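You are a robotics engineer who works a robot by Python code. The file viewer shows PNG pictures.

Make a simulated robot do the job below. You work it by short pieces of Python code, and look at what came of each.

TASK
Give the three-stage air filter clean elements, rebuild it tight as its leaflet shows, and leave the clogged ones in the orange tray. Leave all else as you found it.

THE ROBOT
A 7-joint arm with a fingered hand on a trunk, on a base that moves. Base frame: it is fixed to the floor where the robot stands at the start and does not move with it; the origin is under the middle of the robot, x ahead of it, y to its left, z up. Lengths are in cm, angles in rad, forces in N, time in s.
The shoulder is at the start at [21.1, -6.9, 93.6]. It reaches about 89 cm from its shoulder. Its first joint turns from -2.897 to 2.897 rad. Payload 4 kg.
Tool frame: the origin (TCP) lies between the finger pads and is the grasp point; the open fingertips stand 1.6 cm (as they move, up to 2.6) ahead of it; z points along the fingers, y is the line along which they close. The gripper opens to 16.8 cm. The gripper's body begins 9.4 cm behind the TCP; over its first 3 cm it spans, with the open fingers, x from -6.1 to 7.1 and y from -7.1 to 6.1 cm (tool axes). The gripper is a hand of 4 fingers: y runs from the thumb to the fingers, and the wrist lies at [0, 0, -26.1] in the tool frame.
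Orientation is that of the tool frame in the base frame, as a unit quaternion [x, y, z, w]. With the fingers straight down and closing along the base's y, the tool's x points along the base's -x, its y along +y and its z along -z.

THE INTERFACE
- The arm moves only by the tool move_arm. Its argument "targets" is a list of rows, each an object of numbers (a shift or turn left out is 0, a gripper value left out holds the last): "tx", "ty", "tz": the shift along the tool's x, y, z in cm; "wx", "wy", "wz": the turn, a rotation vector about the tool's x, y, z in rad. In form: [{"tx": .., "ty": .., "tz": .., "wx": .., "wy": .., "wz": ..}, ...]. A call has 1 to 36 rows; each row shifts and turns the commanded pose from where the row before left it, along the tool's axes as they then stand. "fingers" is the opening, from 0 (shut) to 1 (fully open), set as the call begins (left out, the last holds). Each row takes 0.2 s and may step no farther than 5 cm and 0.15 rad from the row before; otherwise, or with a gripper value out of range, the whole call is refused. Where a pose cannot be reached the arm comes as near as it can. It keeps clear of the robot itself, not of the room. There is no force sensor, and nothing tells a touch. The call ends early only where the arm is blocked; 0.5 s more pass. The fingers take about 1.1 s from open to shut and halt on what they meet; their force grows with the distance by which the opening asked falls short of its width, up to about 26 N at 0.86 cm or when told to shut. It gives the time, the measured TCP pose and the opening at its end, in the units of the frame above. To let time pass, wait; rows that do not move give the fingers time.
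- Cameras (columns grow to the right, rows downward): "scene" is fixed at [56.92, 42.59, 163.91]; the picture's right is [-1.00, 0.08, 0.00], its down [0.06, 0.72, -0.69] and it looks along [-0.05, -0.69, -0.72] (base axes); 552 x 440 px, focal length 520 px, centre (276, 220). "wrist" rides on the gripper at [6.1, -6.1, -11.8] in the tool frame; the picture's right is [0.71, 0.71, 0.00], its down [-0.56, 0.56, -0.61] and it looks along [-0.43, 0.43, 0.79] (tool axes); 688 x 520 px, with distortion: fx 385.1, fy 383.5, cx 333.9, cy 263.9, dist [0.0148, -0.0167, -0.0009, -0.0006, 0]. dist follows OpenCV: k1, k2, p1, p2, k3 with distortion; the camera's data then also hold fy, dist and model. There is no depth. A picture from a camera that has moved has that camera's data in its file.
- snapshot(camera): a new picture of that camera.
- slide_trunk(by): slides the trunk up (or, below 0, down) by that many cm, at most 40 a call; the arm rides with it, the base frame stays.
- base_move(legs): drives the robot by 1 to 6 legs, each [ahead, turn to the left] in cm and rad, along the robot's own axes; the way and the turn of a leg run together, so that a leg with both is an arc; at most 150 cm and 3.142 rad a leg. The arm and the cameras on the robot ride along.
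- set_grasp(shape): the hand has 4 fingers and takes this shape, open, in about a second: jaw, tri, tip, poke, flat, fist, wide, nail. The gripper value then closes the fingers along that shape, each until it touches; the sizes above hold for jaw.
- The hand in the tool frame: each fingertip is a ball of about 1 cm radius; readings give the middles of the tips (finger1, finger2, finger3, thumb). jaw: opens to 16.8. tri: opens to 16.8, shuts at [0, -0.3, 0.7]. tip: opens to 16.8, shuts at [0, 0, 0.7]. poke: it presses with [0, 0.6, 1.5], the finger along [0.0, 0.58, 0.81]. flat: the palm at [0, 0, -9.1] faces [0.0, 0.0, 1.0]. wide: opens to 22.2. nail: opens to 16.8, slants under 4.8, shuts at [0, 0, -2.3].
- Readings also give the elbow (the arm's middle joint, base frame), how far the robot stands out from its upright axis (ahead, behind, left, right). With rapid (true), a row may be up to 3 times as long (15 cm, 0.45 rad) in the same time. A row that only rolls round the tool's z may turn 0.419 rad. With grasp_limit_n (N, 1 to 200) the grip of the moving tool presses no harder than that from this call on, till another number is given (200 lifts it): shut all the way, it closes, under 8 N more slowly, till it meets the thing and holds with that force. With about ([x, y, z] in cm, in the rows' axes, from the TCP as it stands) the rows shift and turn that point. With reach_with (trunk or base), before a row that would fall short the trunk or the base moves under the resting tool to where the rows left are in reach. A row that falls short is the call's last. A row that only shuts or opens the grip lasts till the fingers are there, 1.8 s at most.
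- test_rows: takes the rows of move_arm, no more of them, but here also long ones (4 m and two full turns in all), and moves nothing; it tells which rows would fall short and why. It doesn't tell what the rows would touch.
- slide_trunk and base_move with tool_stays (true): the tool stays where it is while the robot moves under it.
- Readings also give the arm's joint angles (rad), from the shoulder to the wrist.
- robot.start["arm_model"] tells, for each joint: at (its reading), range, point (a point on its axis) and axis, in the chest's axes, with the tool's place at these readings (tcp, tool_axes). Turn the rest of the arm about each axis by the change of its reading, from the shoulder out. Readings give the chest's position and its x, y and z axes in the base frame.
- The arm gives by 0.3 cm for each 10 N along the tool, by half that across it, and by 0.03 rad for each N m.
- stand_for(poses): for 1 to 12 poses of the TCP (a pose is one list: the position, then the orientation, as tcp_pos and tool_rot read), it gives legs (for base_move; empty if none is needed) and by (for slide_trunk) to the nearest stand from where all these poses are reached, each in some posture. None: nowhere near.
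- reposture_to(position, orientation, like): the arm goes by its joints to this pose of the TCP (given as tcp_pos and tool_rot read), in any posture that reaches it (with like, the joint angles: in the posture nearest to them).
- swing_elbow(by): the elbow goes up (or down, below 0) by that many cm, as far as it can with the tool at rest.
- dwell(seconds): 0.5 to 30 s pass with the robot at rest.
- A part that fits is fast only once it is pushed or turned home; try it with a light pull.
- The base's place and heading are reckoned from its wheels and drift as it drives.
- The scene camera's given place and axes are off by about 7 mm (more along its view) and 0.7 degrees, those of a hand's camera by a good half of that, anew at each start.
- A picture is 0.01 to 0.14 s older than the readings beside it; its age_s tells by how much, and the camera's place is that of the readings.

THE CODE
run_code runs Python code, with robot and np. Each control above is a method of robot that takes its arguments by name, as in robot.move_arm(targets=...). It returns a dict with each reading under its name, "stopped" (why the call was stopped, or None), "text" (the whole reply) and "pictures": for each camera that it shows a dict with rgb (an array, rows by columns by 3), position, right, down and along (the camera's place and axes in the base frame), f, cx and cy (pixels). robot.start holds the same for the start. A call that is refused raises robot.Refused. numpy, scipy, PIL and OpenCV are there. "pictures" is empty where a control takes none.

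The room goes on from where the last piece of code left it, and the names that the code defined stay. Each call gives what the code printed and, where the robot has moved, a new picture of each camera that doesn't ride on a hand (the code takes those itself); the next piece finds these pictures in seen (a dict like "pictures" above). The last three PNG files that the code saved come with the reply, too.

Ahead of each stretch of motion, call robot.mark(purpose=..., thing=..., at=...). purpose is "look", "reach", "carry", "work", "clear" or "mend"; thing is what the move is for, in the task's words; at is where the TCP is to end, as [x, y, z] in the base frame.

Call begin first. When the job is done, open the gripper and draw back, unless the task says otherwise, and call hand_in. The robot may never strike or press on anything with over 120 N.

Request:
begin()

```text
The code runs in /workdir/runs/start0.
clock: 0.0
tcp_pos: [38.09, 11.37, 114.0]
tool_rot: [-0.001, 1.0, -0.001, 0.0]
grip_width: 16.79
shape: jaw
fingertips: [[9.26, -0.05, 0.67], [0.01, 9.39, 0.7], [-9.3, 0.0, 0.75], [-0.02, -9.27, 0.67]]
joint angles: [0.426, -1.251, -0.187, 1.452, 0.0, 1.876, -0.744]
elbow: [20.32, -8.01, 128.04]
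trunk travel left (down, up): [-50.0, 9.0]
robot x, y, heading: [-0.39, -0.29, -0.0]
stands out: [48.5, 25.5, 26.7, 26.7]
chest position: [0.05, -0.06, 101.65]
chest axes: [[1.0, 0.0, 0.0], [0.0, 1.0, 0.0], [0.0, 0.0, 1.0]]
at 0 s; pictures: scene
```

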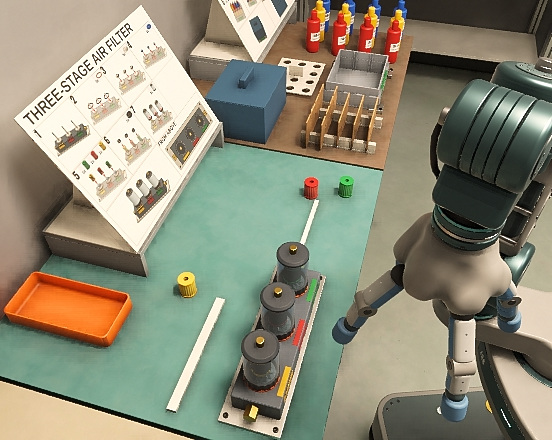

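```python
import numpy as np, cv2, json
from PIL import Image
s=robot.start
for k,v in s.items():
    if k not in('pictures','text'): print(k,v)
print(s['pictures'].keys())
p=s['pictures']['scene']
print({k:v for k,v in p.items() if k!='rgb'})
im=Image.fromarray(p['rgb'])
im.resize((1656,1320),Image.LANCZOS).save('scene0.png')
im.crop((0,0,240,240)).resize((1440,1440),Image.LANCZOS).save('leaf0.png')
w=robot.snapshot(camera='wrist')
print({k:v for k,v in w.items() if k!='pictures'})
pw=w['pictures']['wrist']
print({k:v for k,v in pw.items() if k!='rgb'})
Image.fromarray(pw['rgb']).resize((1376,1040),Image.LANCZOS).save('w0.png')
```

```text
stopped None
clock 0.0
tcp_pos [38.09, 11.37, 114.0]
tool_rot [-0.001, 1.0, -0.001, 0.0]
grip_width 16.79
shape jaw
fingertips [[9.26, -0.05, 0.67], [0.01, 9.39, 0.7], [-9.3, 0.0, 0.75], [-0.02, -9.27, 0.67]]
joint angles [0.426, -1.251, -0.187, 1.452, 0.0, 1.876, -0.744]
elbow [20.32, -8.01, 128.04]
trunk travel left (down, up) [-50.0, 9.0]
robot x, y, heading [-0.39, -0.29, -0.0]
stands out [48.5, 25.5, 26.7, 26.7]
chest position [0.05, -0.06, 101.65]
chest axes [[1.0, 0.0, 0.0], [0.0, 1.0, 0.0], [0.0, 0.0, 1.0]]
arm_model {'at': [0.42551, -1.25192, -0.18658, 1.45229, -0.00035, 1.87571, -0.74403], 'range': [[-2.86234, 2.86234], [-2.35619, 2.35619], [-1.46608, 2.05949], [0.03491, 2.56563], [-1.46608, 1.46608], [-2.00713, 2.00713], [-3.00197, 3.00197]], 'point': [[6.0, 0.0, -15.97], [21.12, -6.86, -7.97], [21.12, -6.86, 0.01], [20.22, -7.84, 26.45], [33.16, 6.21, 36.23], [37.99, 11.46, 38.48], [37.99, 11.46, 31.48]], 'axis': [[0.0, 0.0, -1.0], [0.0, 0.0, -1.0], [-0.7355, 0.6775, 0.0], [-0.7355, 0.6775, 0.0], [0.2034, 0.2209, -0.9538], [-0.7357, 0.6773, -0.0001], [0.0001, 0.0, -1.0]], 'slides': [False, False, False, False, False, False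, False], 'tcp': [38.0, 11.46, 12.4], 'tool_axes': [[-1.0, 0.0, -0.0001], [0.0, 1.0, 0.0], [0.0001, 0.0, -1.0]]}
dict_keys(['scene', 'wrist'])
{'position': array([ 56.92,  42.59, 163.91]), 'right': array([-0.9971,  0.0765,  0.    ]), 'down': array([ 0.0551,  0.7179, -0.6939]), 'along': array([-0.0531, -0.6919, -0.72  ]), 'f': 520.0, 'cx': 276.0, 'cy': 220.0, 'age_s': 0.094}
{'stopped': None, 'text': 'taken', 'taken': ''}
{'position': array([ 31.95,   5.39, 125.93]), 'right': array([-0.7077,  0.7065, -0.001 ]), 'down': array([0.5569, 0.5589, 0.6144]), 'along': array([ 0.4347,  0.4343, -0.789 ]), 'f': 385.1, 'cx': 333.9, 'cy': 263.9, 'fy': 383.5, 'dist': array([ 0.0148, -0.0167, -0.0009, -0.0006,  0.    ]), 'model': 'radial', 'age_s': 0.027}
at 0 s; pictures: scene0.png, leaf0.png, w0.png
```

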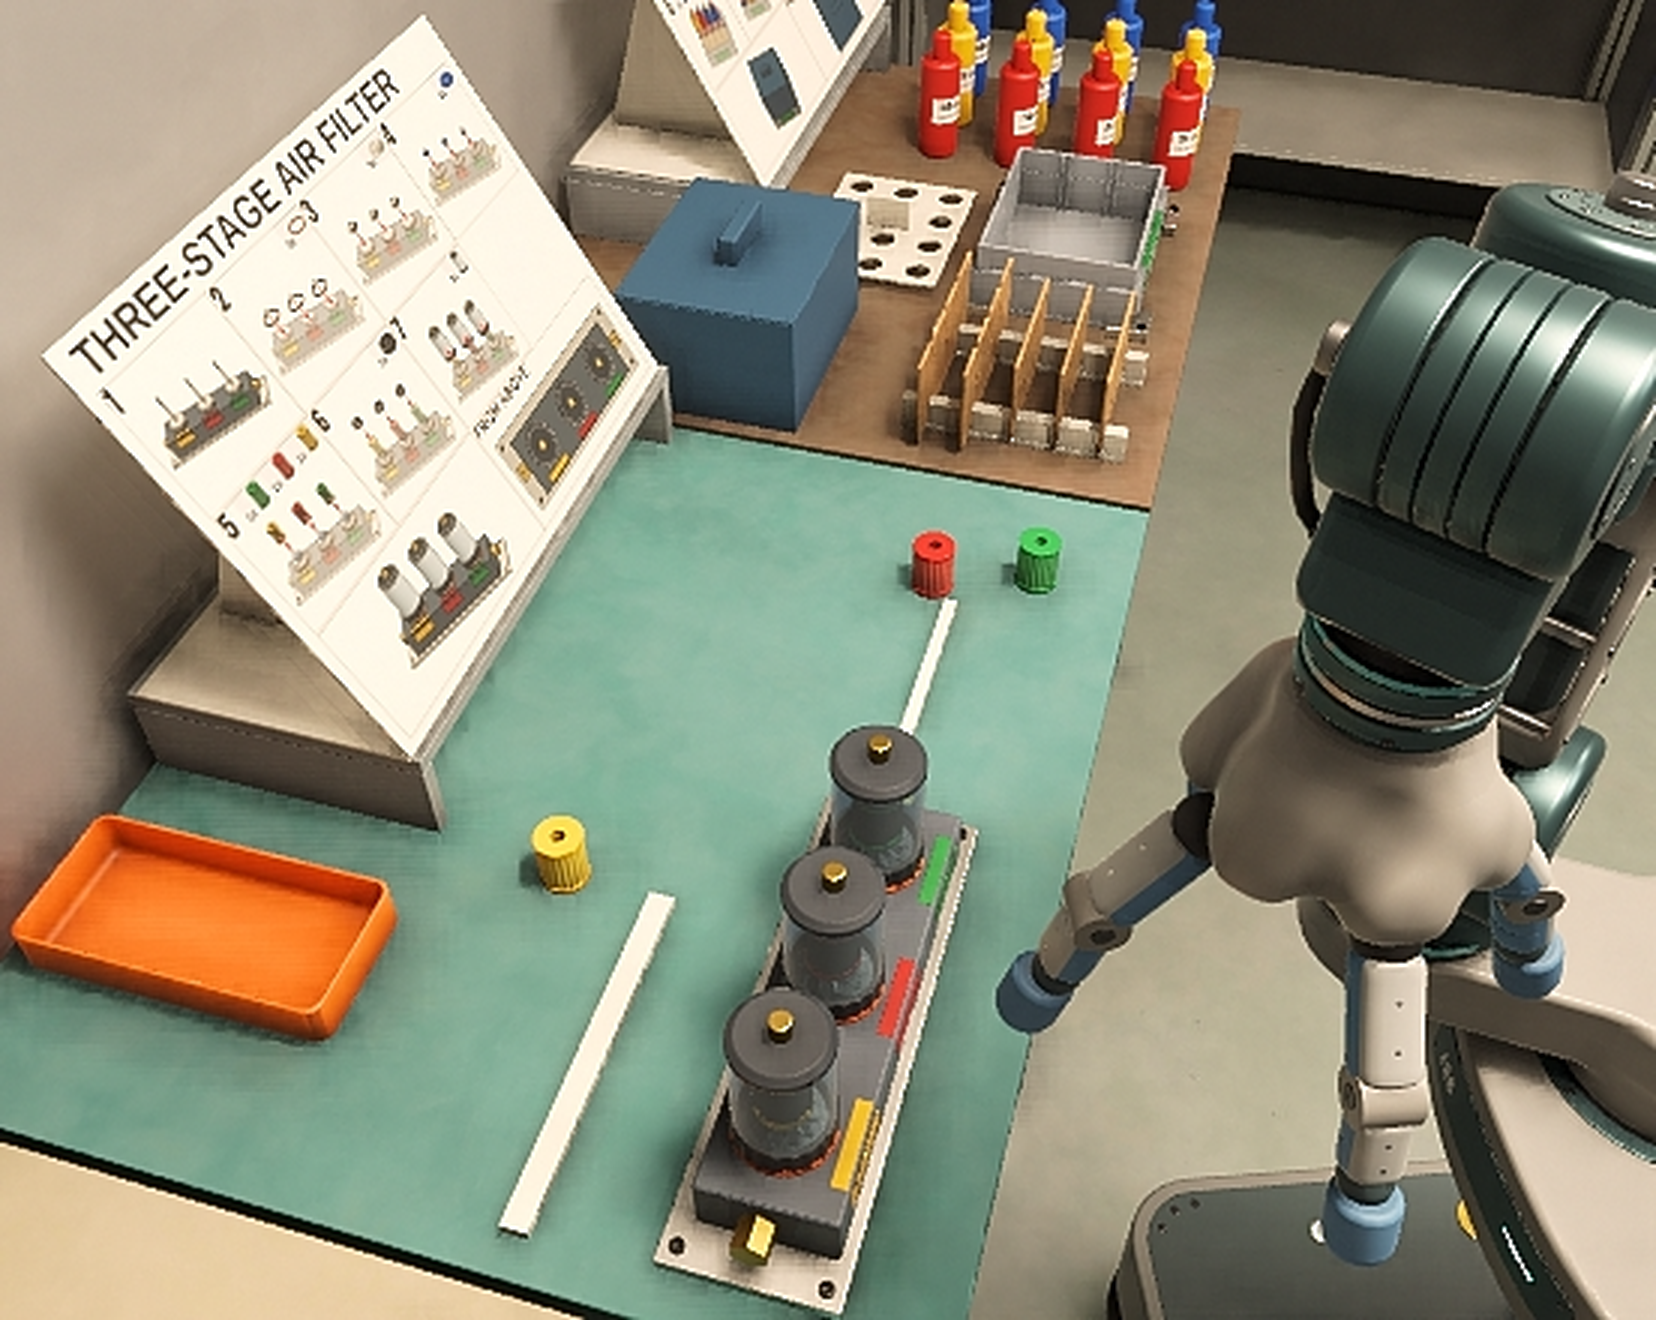

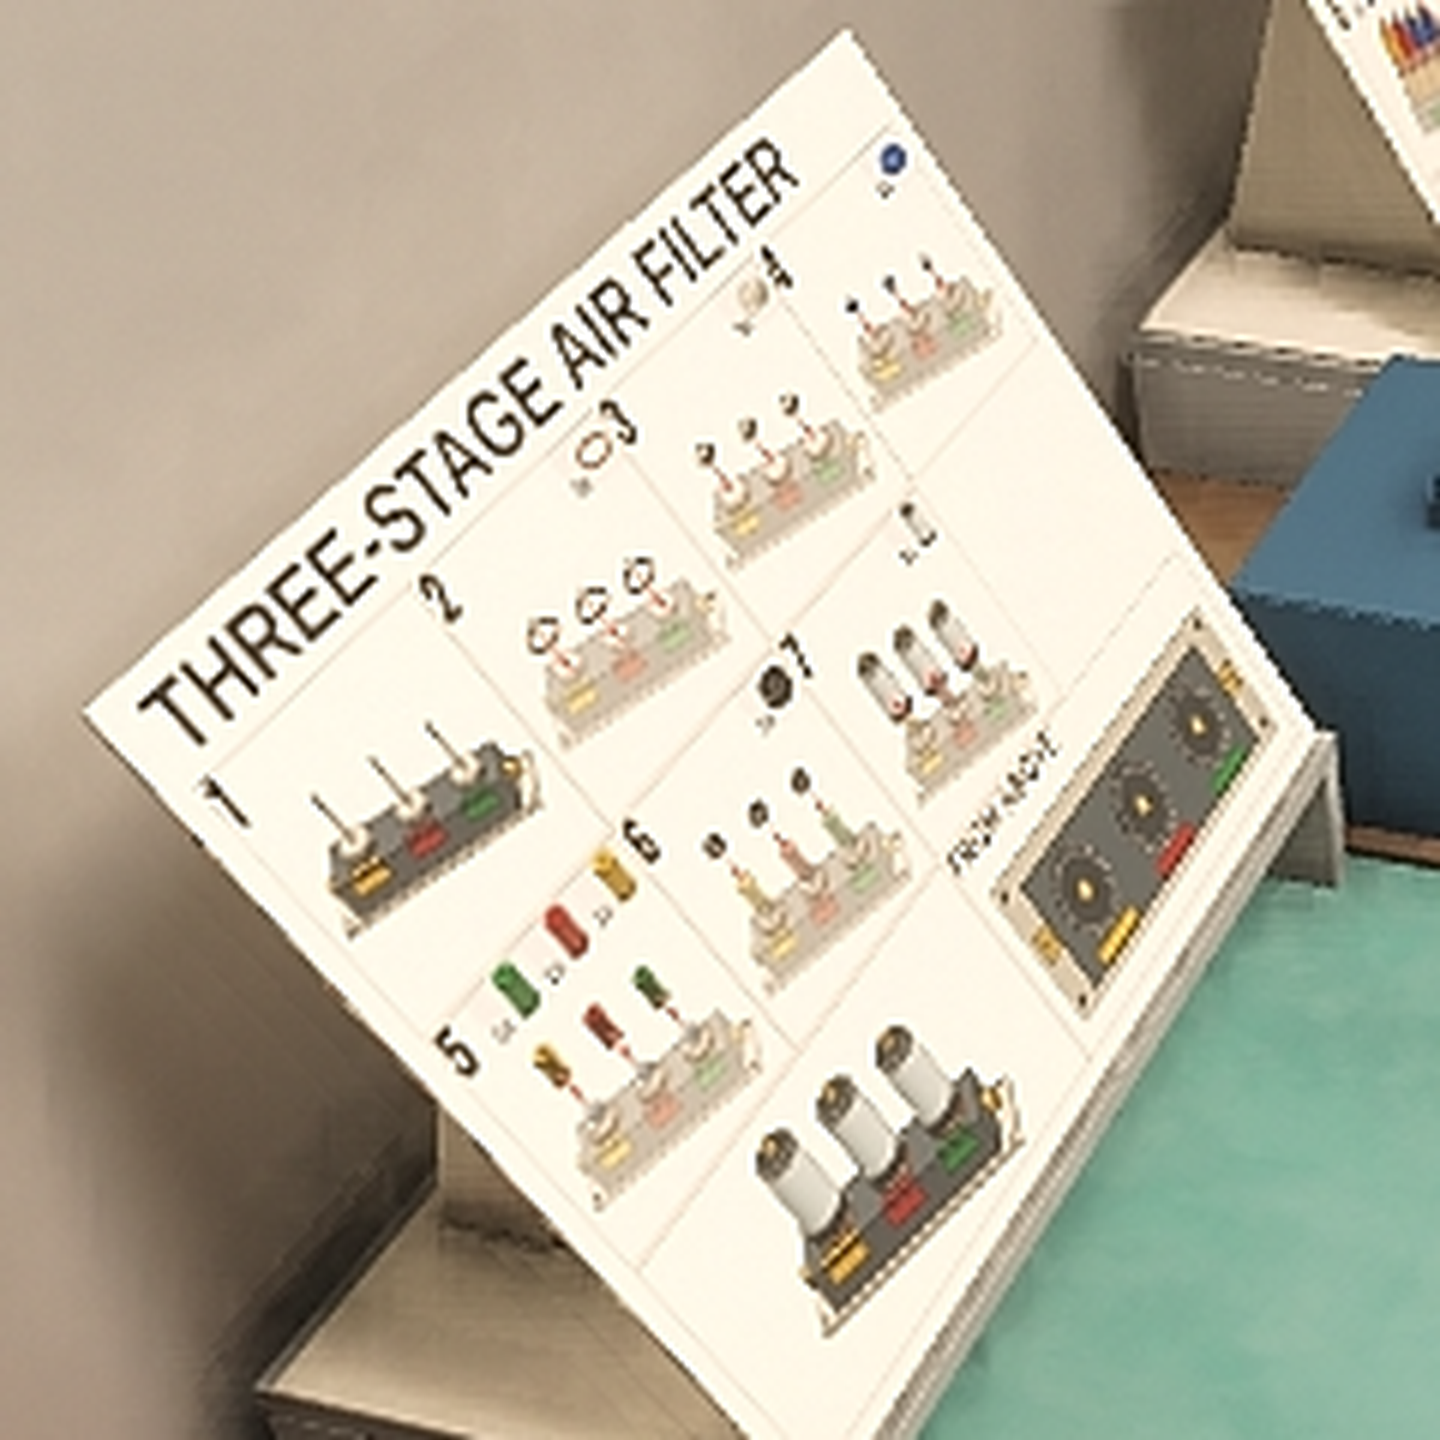

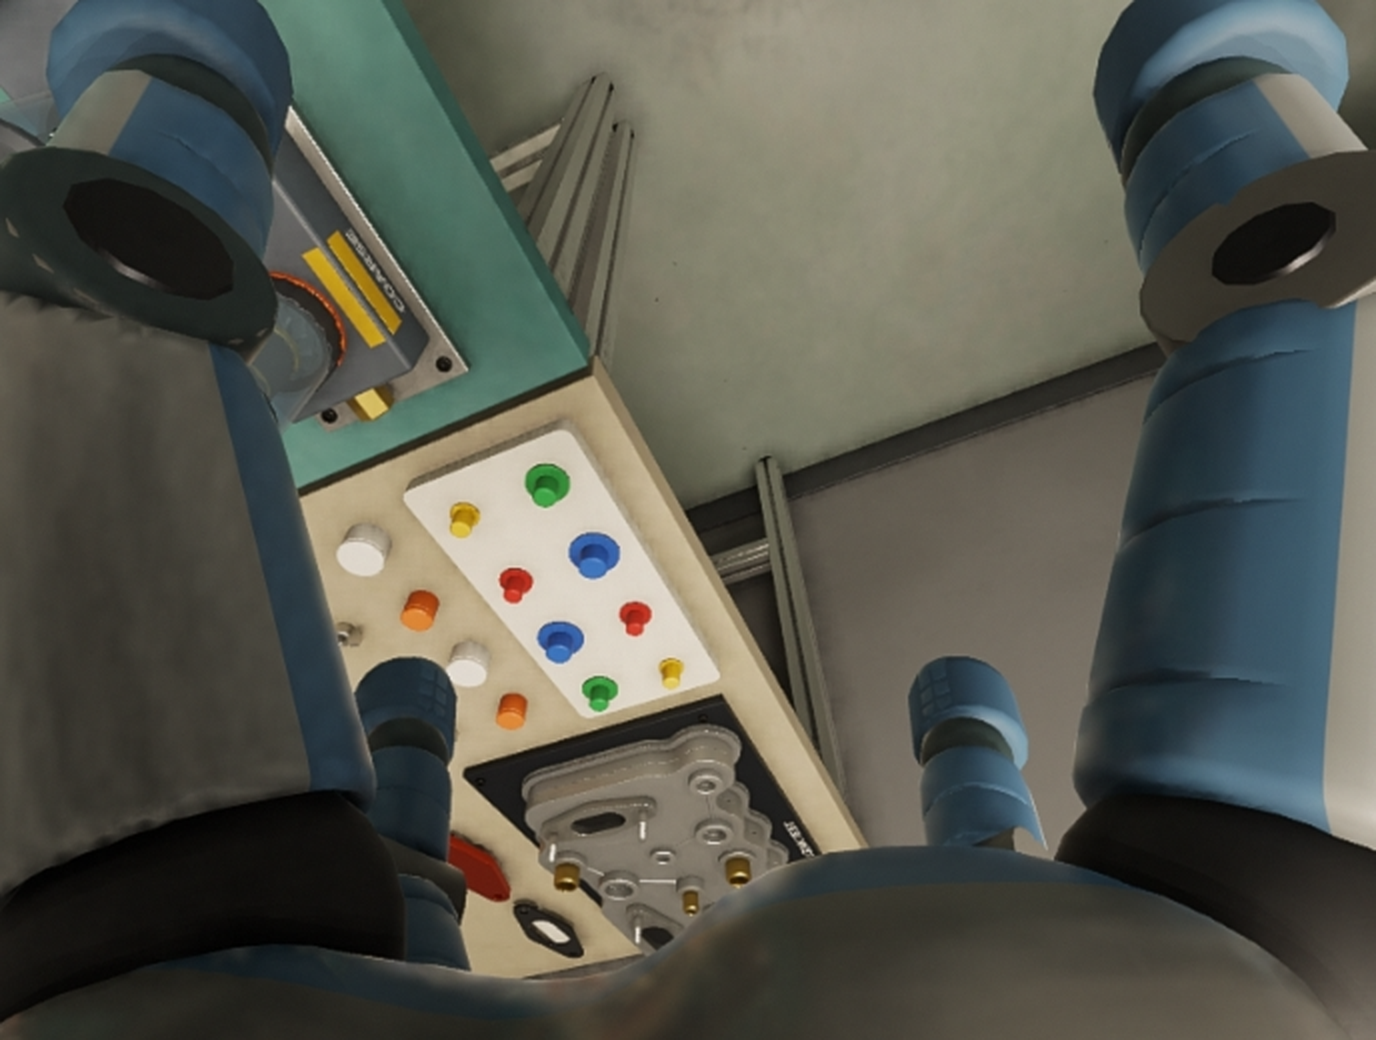

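```python
from scipy.spatial.transform import Rotation as Rot
def ray(p,u,v):
    if 'dist' in p and p['dist'] is not None:
        K=np.array([[p['f'],0,p['cx']],[0,p.get('fy',p['f']),p['cy']],[0,0,1]])
        x,y=cv2.undistortPoints(np.array([[[u,v]]],float),K,np.array(p['dist'],float))[0,0]
    else:
        x=(u-p['cx'])/p['f']; y=(v-p['cy'])/p['f']
    d=np.array(p['along'])+x*np.array(p['right'])+y*np.array(p['down'])
    return np.array(p['position'],float),d/np.linalg.norm(d)
def onz(p,u,v,z):
    o,d=ray(p,u,v); return o+d*(z-o[2])/d[2]
def proj(p,X):
    X=np.atleast_2d(np.array(X,float))-np.array(p['position'])
    c=np.stack([X@np.array(p['right']),X@np.array(p['down']),X@np.array(p['along'])],1)
    x=c[:,0]/c[:,2];y=c[:,1]/c[:,2]
    if 'dist' in p:
        k1,k2,p1,p2,k3=p['dist'];r2=x*x+y*y
        g=1+k1*r2+k2*r2*r2+k3*r2**3
        x,y=x*g+2*p1*x*y+p2*(r2+2*x*x),y*g+p1*(r2+2*y*y)+2*p2*x*y
    return np.stack([p['f']*x+p['cx'],p.get('fy',p['f'])*y+p['cy']],1)
def tri(obs):
    A=np.zeros((3,3));b=np.zeros(3);R=[]
    for p,u,v in obs:
        o,d=ray(p,u,v);M=np.eye(3)-np.outer(d,d);A+=M;b+=M@o;R.append((o,M))
    X=np.linalg.solve(A,b)
    return X,[round(float(np.linalg.norm(M@(X-o))),2) for o,M in R]
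def crop(p,box,k,name,grid=None):
    im=Image.fromarray(p['rgb']).crop(box); im=im.resize((im.width*k,im.height*k),Image.BICUBIC)
    if grid:
        from PIL import ImageDraw
        d=ImageDraw.Draw(im)
        for u in range((box[0]//grid+1)*grid,box[2],grid):
            x=(u-box[0]+.5)*k; d.line([x,0,x,8],fill=(255,0,255)); d.text((x+2,8),str(u),fill=(255,0,255))
            for v in range((box[1]//grid+1)*grid,box[3],grid):
                y=(v-box[1]+.5)*k; d.ellipse([x-1,y-1,x+1,y+1],fill=(255,0,255))
        for v in range((box[1]//grid+1)*grid,box[3],grid):
            y=(v-box[1]+.5)*k; d.line([0,y,8,y],fill=(255,0,255)); d.text((10,y-5),str(v),fill=(255,0,255))
    im.save(name)
S0=p; W0=pw
f3=lambda a:a/3-.5; f2=lambda a:a/2-.5
np.set_printoptions(precision=2,suppress=True)
print(tri([(S0,f3(677),f3(1245)),(W0,f2(329),f2(415))]))
print(tri([(S0,f3(826),f3(1289)),(W0,f2(444),f2(364))]))
print(tri([(S0,f3(753),f3(1240)),(W0,f2(372),f2(403))]))
src=np.float32([[f3(43),f3(357)],[f3(423),f3(15)],[f3(658),f3(366)],[f3(414),f3(758)]])
H=cv2.getPerspectiveTransform(src,np.float32([[0,0],[1600,0],[1600,1200],[0,1200]]))
Image.fromarray(cv2.warpPerspective(S0['rgb'],H,(1600,1200),flags=cv2.INTER_CUBIC)).save('leafr.png')
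crop(S0,(200,225,350,440),6,'filt.png',10)
```

```text
(array([62.37,  7.59, 85.19]), [0.4, 0.4])
(array([54.86, 10.46, 85.02]), [0.34, 0.34])
(array([58.37,  8.71, 87.42]), [0.31, 0.31])
at 0 s; pictures: leafr.png, filt.png
```

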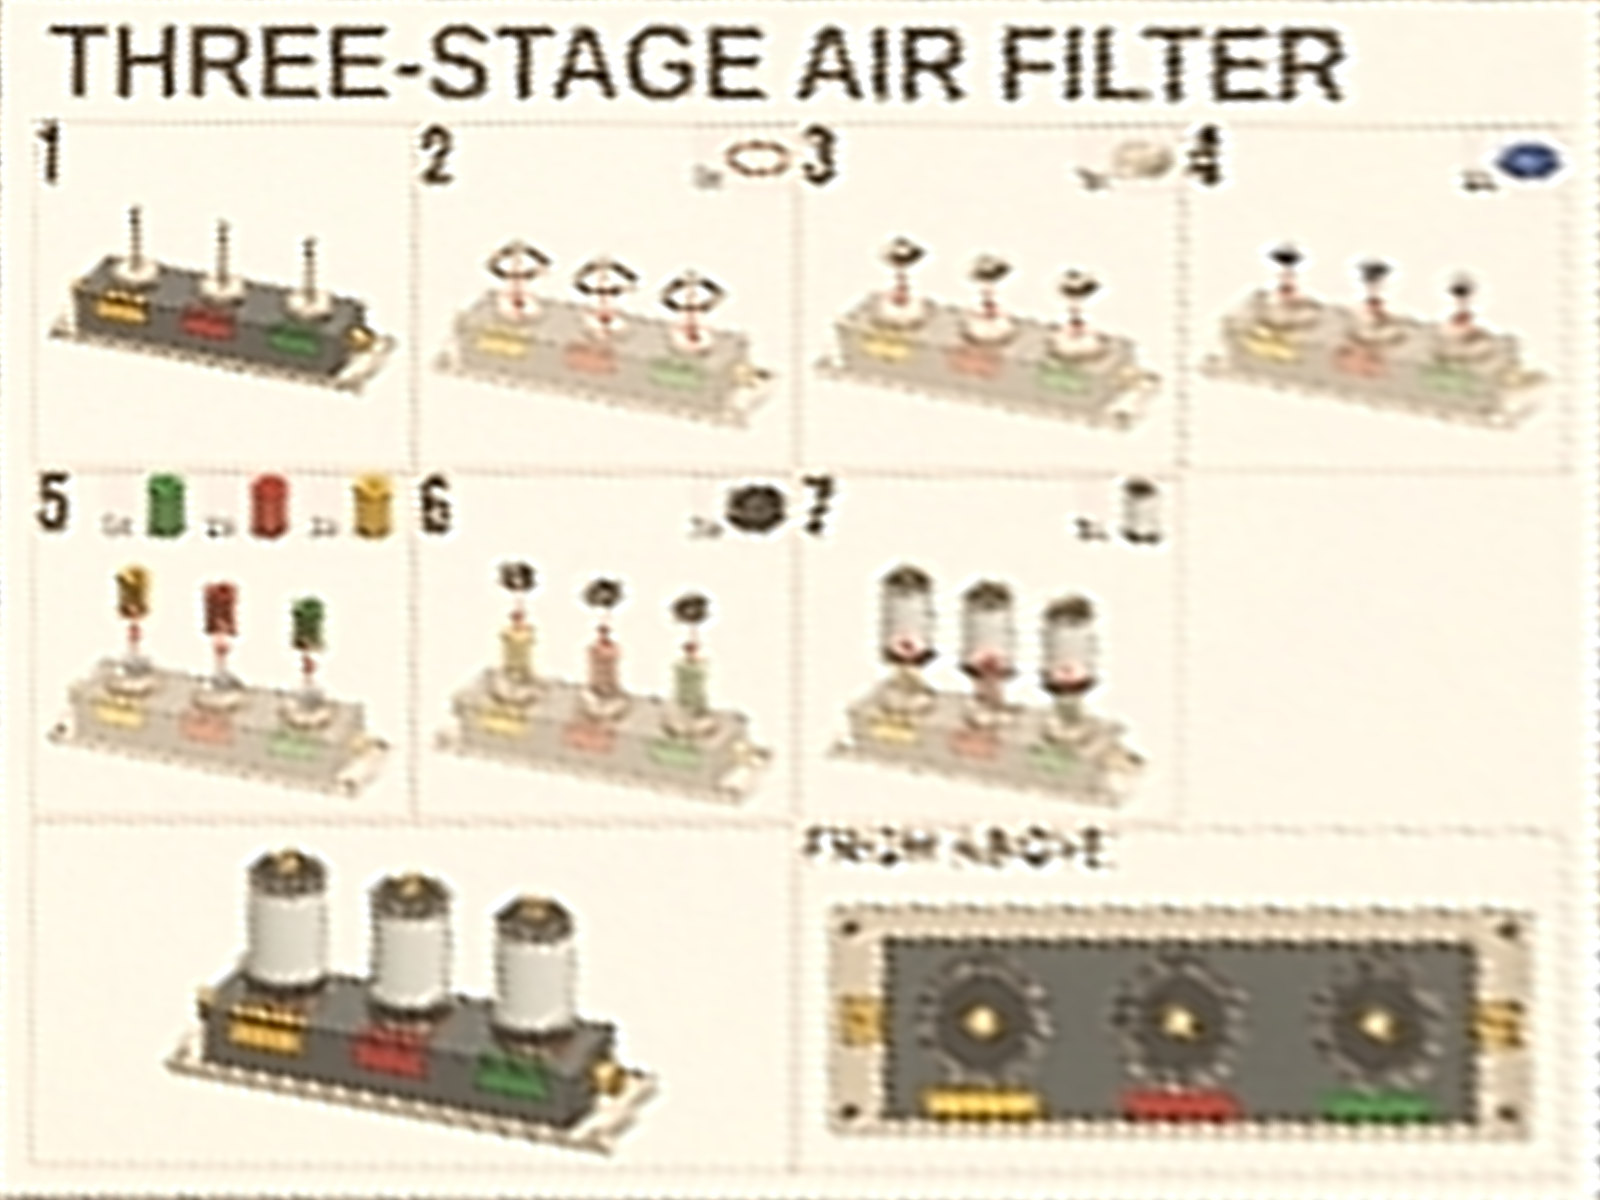

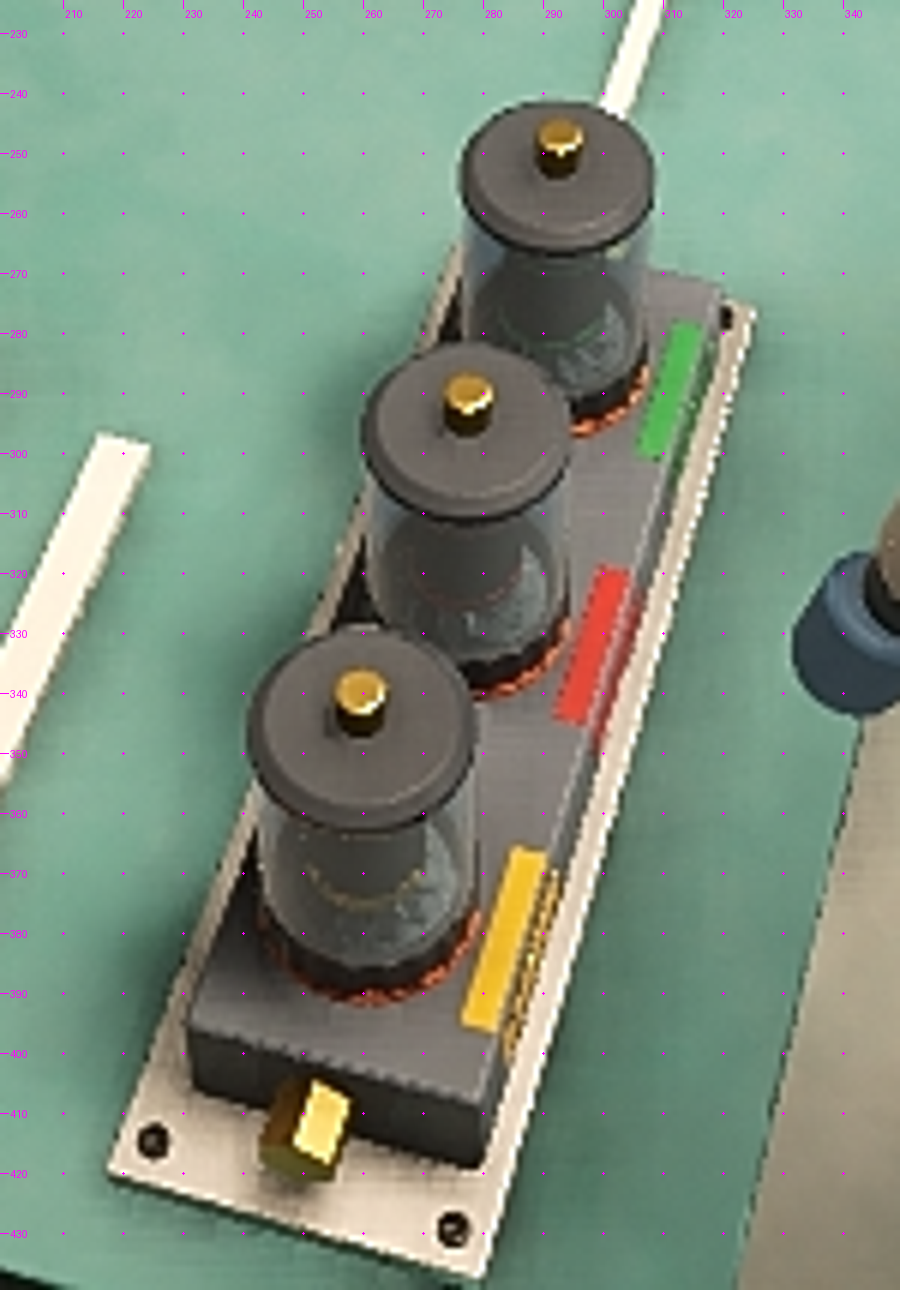

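```python
T=84.3
for n,(u,v) in dict(red=(934,588),green=(1038,583),yellow=(565,878),tray1=(30,965),tray2=(330,1038),tray3=(390,930),s1a=(661,898),s1b=(514,1232),s2a=(950,602),s2b=(908,733),tc=(1148,512),te=(970,1318),ls1=(440,828),ls2=(670,442),ls3=(155,762),tl=(0,1128),tl2=(660,1315)).items():
    print(n,onz(S0,f3(u),f3(v),T))
for z in (88,89,90):
    print(z,[onz(S0,u,v,z) for u,v in [(261,376),(277.5,326),(292,284),(231,394),(280,407),(319,273)]])
for z in (96,97,98,99,100):
    print(z,[onz(S0,u,v,z) for u,v in [(259.6,344),(277.3,295),(292.5,252.5)]])
print(tri([(S0,282,396),(W0,f2(384),f2(340))]),tri([(S0,290.5,367),(W0,f2(318),f2(249))]))
print(tri([(S0,279.5,437),(W0,f2(468),f2(371))]))
crop(S0,(290,165,370,215),14,'el.png',10)
crop(W0,(110,90,310,260),6,'w0c.png',10)
```

```text
red [ 42.73 -40.88  84.3 ]
green [ 34.94 -40.82  84.3 ]
yellow [ 68.97 -16.44  84.3 ]
tray1 [100.56 -12.48  84.3 ]
tray2 [81.99 -6.13 84.3 ]
tray3 [ 79.42 -13.35  84.3 ]
s1a [ 62.99 -14.46  84.3 ]
s1b [70.71  6.22 84.3 ]
s2a [ 41.74 -39.3   84.3 ]
s2b [ 46.25 -26.78  84.3 ]
tc [ 25.01 -48.18  84.3 ]
te [47.5  12.47 84.3 ]
ls1 [ 77.15 -21.01  84.3 ]
ls2 [ 62.18 -59.84  84.3 ]
ls3 [ 96.64 -28.07  84.3 ]
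tl [99.28 -1.86 84.3 ]
tl2 [63.09 11.12 84.3 ]
88 [array([56.28,  3.44, 88.  ]), array([52.98, -5.46, 88.  ]), array([ 49.66, -14.07,  88.  ]), array([61.04,  6.05, 88.  ]), array([53.71,  8.68, 88.  ]), array([ 44.45, -16.2 ,  88.  ])]
89 [array([56.29,  3.95, 89.  ]), array([53.03, -4.83, 89.  ]), array([ 49.76, -13.33,  89.  ]), array([60.98,  6.53, 89.  ]), array([53.76,  9.12, 89.  ]), array([ 44.61, -15.43,  89.  ])]
90 [array([56.3 ,  4.47, 90.  ]), array([53.08, -4.2 , 90.  ]), array([ 49.85, -12.58,  90.  ]), array([60.93,  7.02, 90.  ]), array([53.8 ,  9.57, 90.  ]), array([ 44.77, -14.65,  90.  ])]
96 [array([56.27,  2.47, 96.  ]), array([52.97, -6.12, 96.  ]), array([ 49.69, -14.75,  96.  ])]
97 [array([56.28,  3.06, 97.  ]), array([53.03, -5.4 , 97.  ]), array([ 49.79, -13.91,  97.  ])]
98 [array([56.29,  3.65, 98.  ]), array([53.09, -4.68, 98.  ]), array([ 49.9 , -13.07,  98.  ])]
99 [array([56.3 ,  4.24, 99.  ]), array([53.15, -3.96, 99.  ]), array([ 50.01, -12.22,  99.  ])]
100 [array([ 56.31,   4.83, 100.  ]), array([ 53.21,  -3.25, 100.  ]), array([ 50.11, -11.38, 100.  ])]
(array([53.55,  7.13, 89.11]), [0.4, 0.4]) (array([51.79,  2.47, 89.12]), [0.4, 0.4])
(array([54.26, 11.69, 85.  ]), [0.33, 0.33])
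at 0 s; pictures: el.png, w0c.png
```

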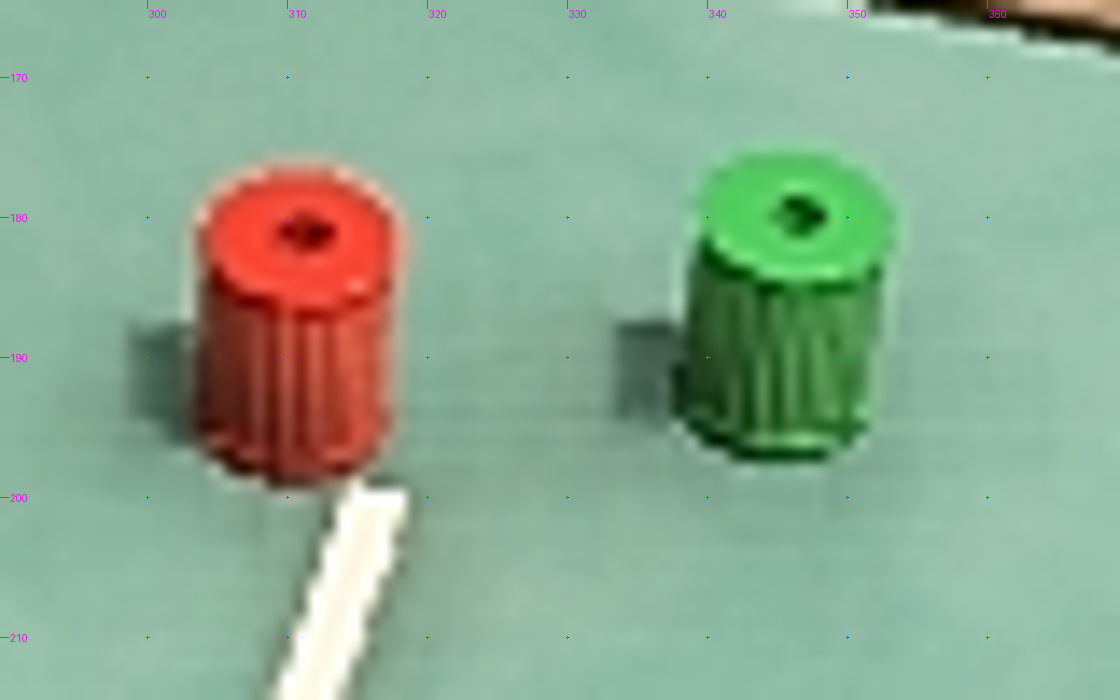

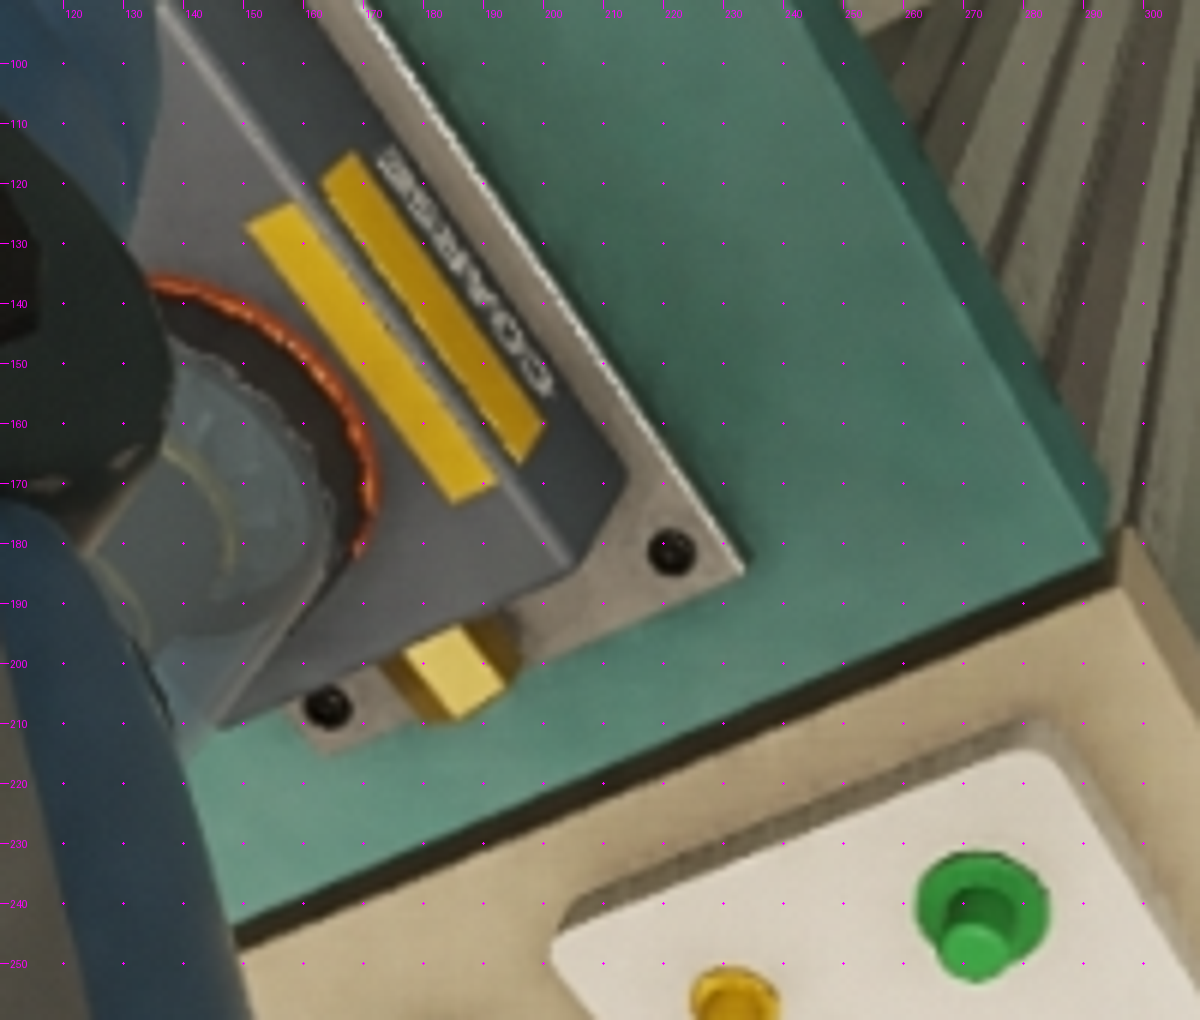

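```python
R0=np.array([[-1,0,0],[0,1,0],[0,0,-1.]])
def Rpsi(psi): return R0@Rot.from_rotvec([0,0,psi]).as_matrix()
def tiltR(az,t):  # lean the fingers toward azimuth az by t
    ax=np.array([np.sin(az),-np.cos(az),0.]); return Rot.from_rotvec(ax*t).as_matrix()
class St: pass
C=St(); C.p=np.array(s['tcp_pos'],float); C.psi=0.; C.tv=np.zeros(3); C.last=s
def Rof(psi,tv): return Rot.from_rotvec(tv).as_matrix()@Rpsi(psi)
def mkrows(wps,step=4.0,astep=0.145,start=None):
    p,psi,tv=start if start else (C.p.copy(),C.psi,C.tv.copy()); rows=[]
    for w in wps:
        p1=np.array(w[0],float); psi1=psi if len(w)<2 or w[1] is None else w[1]
        tv1=tv if len(w)<3 or w[2] is None else np.array(w[2],float)
        st=step if len(w)<4 else w[3]
        ang=np.hypot(psi1-psi,np.linalg.norm(tv1-tv))
        n=max(1,int(np.ceil(max(np.linalg.norm(p1-p)/st,ang/astep)-1e-9)))
        pa,Ra=p,Rof(psi,tv)
        for i in range(1,n+1):
            f=i/n; pb=p+(p1-p)*f; Rb=Rof(psi+(psi1-psi)*f,tv+(tv1-tv)*f)
            t=Ra.T@(pb-pa); r=Rot.from_matrix(Ra.T@Rb).as_rotvec()
            rows.append({k:float(round(v,5)) for k,v in zip(('tx','ty','tz','wx','wy','wz'),(*t,*r))})
            pa,Ra=pb,Rb
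        p,psi,tv=p1,psi1,tv1
    return rows,(p,psi,tv)
def rep(r):
    Rm=Rot.from_quat(r['tool_rot']).as_matrix()
    e=Rot.from_matrix(Rof(C.psi,C.tv).T@Rm).as_rotvec()
    print('t',r['clock'],'tcp',r['tcp_pos'],'err',np.array(r['tcp_pos'])-C.p,'rot err',np.round(e*1000).astype(int),'psi %.2f'%C.psi,'w',r['grip_width'],'j',r['joint angles'],'stop',r['stopped'])
LOG=[]
def go(wps,fingers=None,step=4.0,astep=0.145,quiet=False,**kw):
    rows,end=mkrows(wps,step,astep)
    if fingers is not None: kw['fingers']=float(fingers)
    for i in range(0,len(rows),36):
        r=robot.move_arm(targets=rows[i:i+36],**kw)
        if r['stopped']: break
    C.p,C.psi,C.tv=end; C.last=r; LOG.append((C.p.copy(),C.psi,C.tv.copy(),{k:v for k,v in r.items() if k!='pictures'}))
    if not quiet or r['stopped']: rep(r)
    if r['stopped']: print(r['text']); raise RuntimeError('stopped')
    return r
def test(wps,start=None):
    rows,end=mkrows(wps,400,3,start); return robot.test_rows(targets=rows)['text']
PICS={'W0':W0}
W0['tcp']=np.array(s['tcp_pos']);W0['quat']=np.array(s['tool_rot'])
def snap(name,save=True,k=2):
    q=robot.snapshot(camera='wrist')['pictures']['wrist']
    q['tcp']=np.array(C.last['tcp_pos']);q['quat']=np.array(C.last['tool_rot']);q['cp']=C.p.copy();q['cR']=Rof(C.psi,C.tv);q['tips']=C.last['fingertips']
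    PICS[name]=q
    if save: Image.fromarray(q['rgb']).resize((688*k,520*k),Image.BICUBIC).save(name+'.png')
    return q
print(test([((46,7,113),1.1),((52,4,111),2.2),((55.5,4,109),3.3),((56.3,4,106),4.2),((56.3,4,97.5),4.2)]))
robot.mark(purpose='reach',thing='bowl of the coarse (yellow) stage',at=[56.3,4,106])
r=go([((46,7,113),1.1)]); snap('a1'); print(r['text'])
r=go([((52,4,111),2.2)]); snap('a2')
```

```text
every row is in reach
fingertips at the last pose, as now bent (base frame): [[60.8, -4.0, 96.8], [48.1, -0.5, 96.8], [51.7, 12.2, 96.8], [64.3, 8.7, 96.8]]
t 2.1 tcp [45.96, 7.15, 112.79] err [-0.04  0.15 -0.21] rot err [4 2 6] psi 1.10 w 16.79 j [0.424, -0.937, -0.063, 1.368, 0.01, 1.841, 0.035] stop None
clock: 2.1
tcp_pos: [45.96, 7.15, 112.79]
tool_rot: [0.525, 0.851, -0.001, -0.002]
grip_width: 16.79
shape: jaw
fingertips: [[9.26, -0.05, 0.67], [0.01, 9.39, 0.7], [-9.3, 0.0, 0.75], [-0.02, -9.27, 0.67]]
joint angles: [0.424, -0.937, -0.063, 1.368, 0.01, 1.841, 0.035]
elbow: [22.73, -6.05, 128.32]
joints allow a turn about the tool's z of: [3.142, -3.142]
trunk travel left (down, up): [-50.0, 9.0]
robot x, y, heading: [-0.39, -0.29, -0.0]
stands out: [55.8, 25.5, 26.7, 26.7]
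chest position: [0.07, -0.04, 101.65]
chest axes: [[1.0, 0.0, -0.0002], [0.0, 1.0, -0.0002], [0.0002, 0.0002, 1.0]]
t 4.2 tcp [51.93, 4.28, 111.09] err [-0.07  0.28  0.09] rot err [4 0 6] psi 2.20 w 16.79 j [0.379, -0.709, 0.058, 1.3, 0.023, 1.787, 0.942] stop None
at 4 s; pictures: scene, a1.png, a2.png
```

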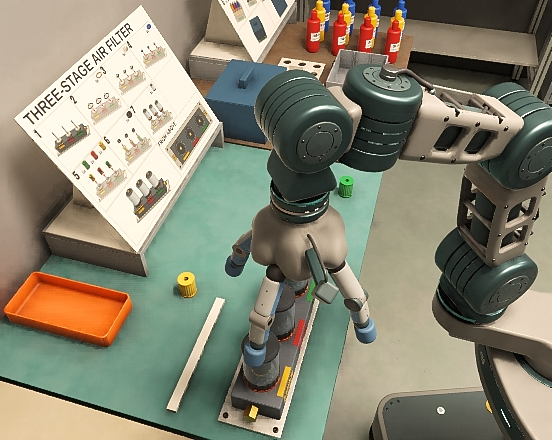

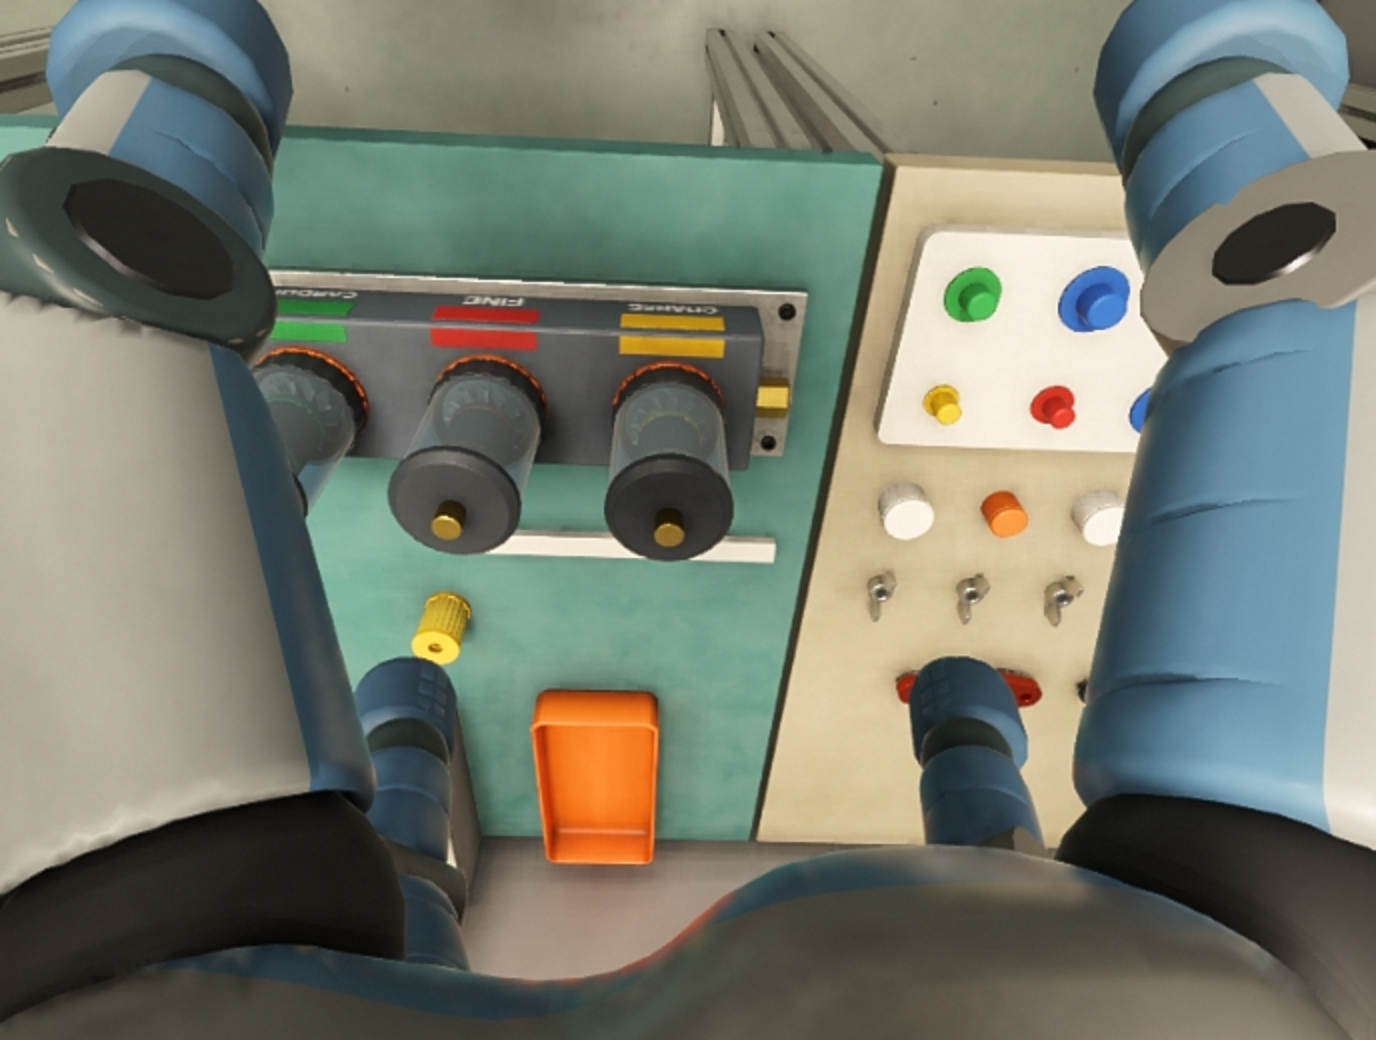

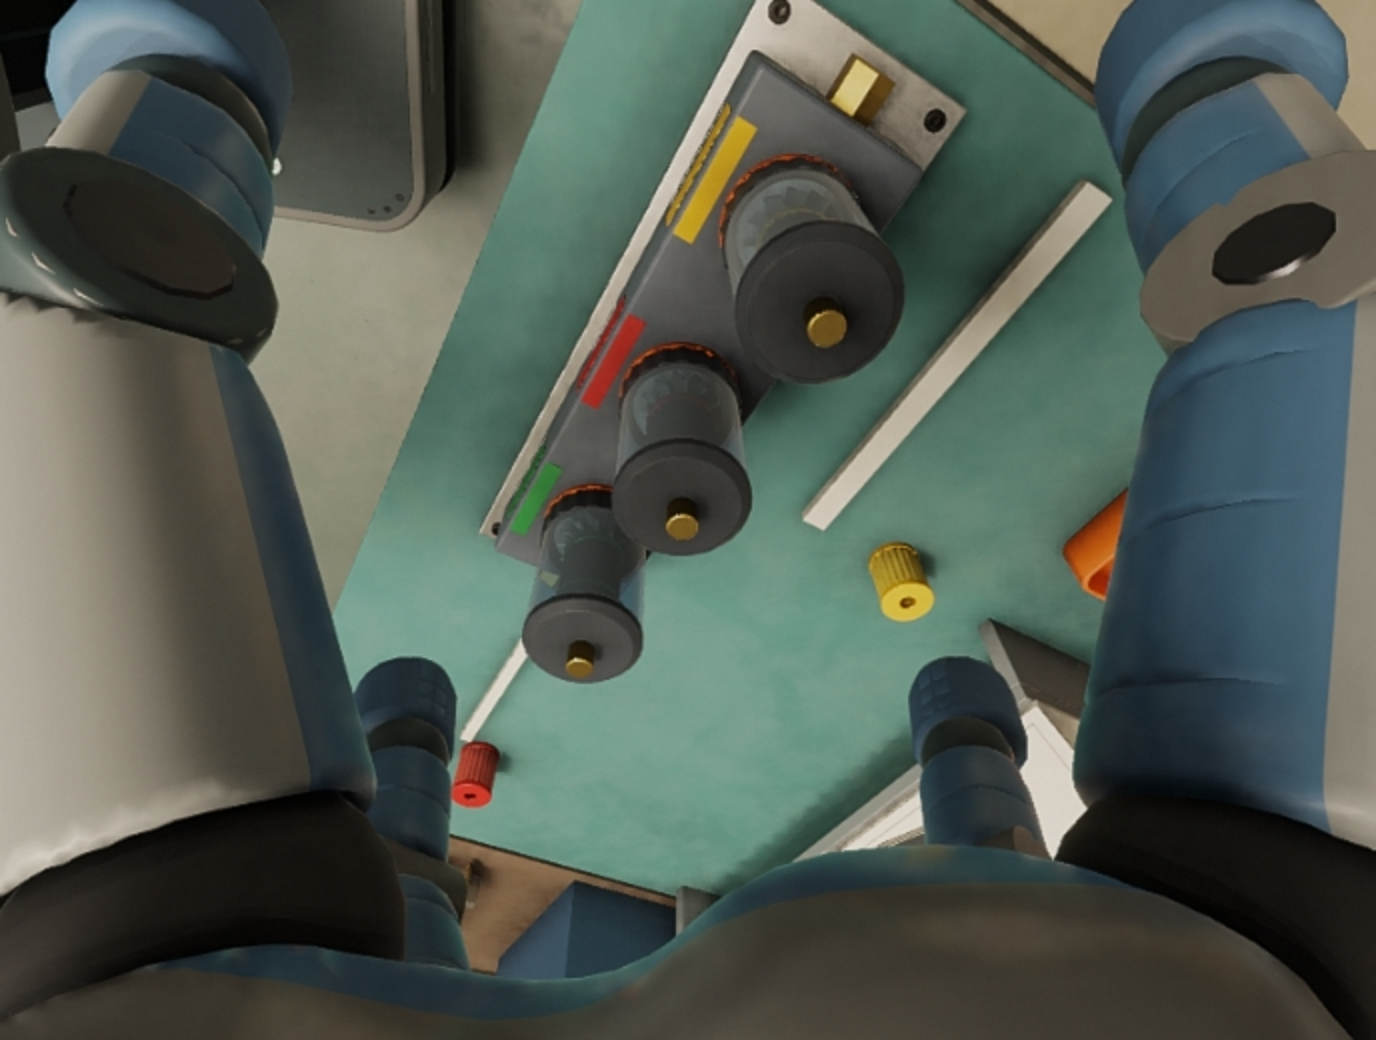

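```python
r=go([((55.5,4,109),3.2)]); snap('a3')
r=go([((56.3,4,105.5),4.1)]); snap('a4')
```

```text
t 6.0 tcp [55.52, 4.08, 108.92] err [ 0.02  0.08 -0.08] rot err [ 0 -2  4] psi 3.20 w 16.79 j [0.237, -0.473, 0.11, 1.314, -0.002, 1.719, 1.871] stop None
t 7.8 tcp [56.16, 4.1, 105.82] err [-0.14  0.1   0.32] rot err [ 2 -1  5] psi 4.10 w 16.79 j [0.159, -0.379, 0.087, 1.461, 0.115, 1.592, 2.635] stop None
at 8 s; pictures: scene, a3.png, a4.png
```

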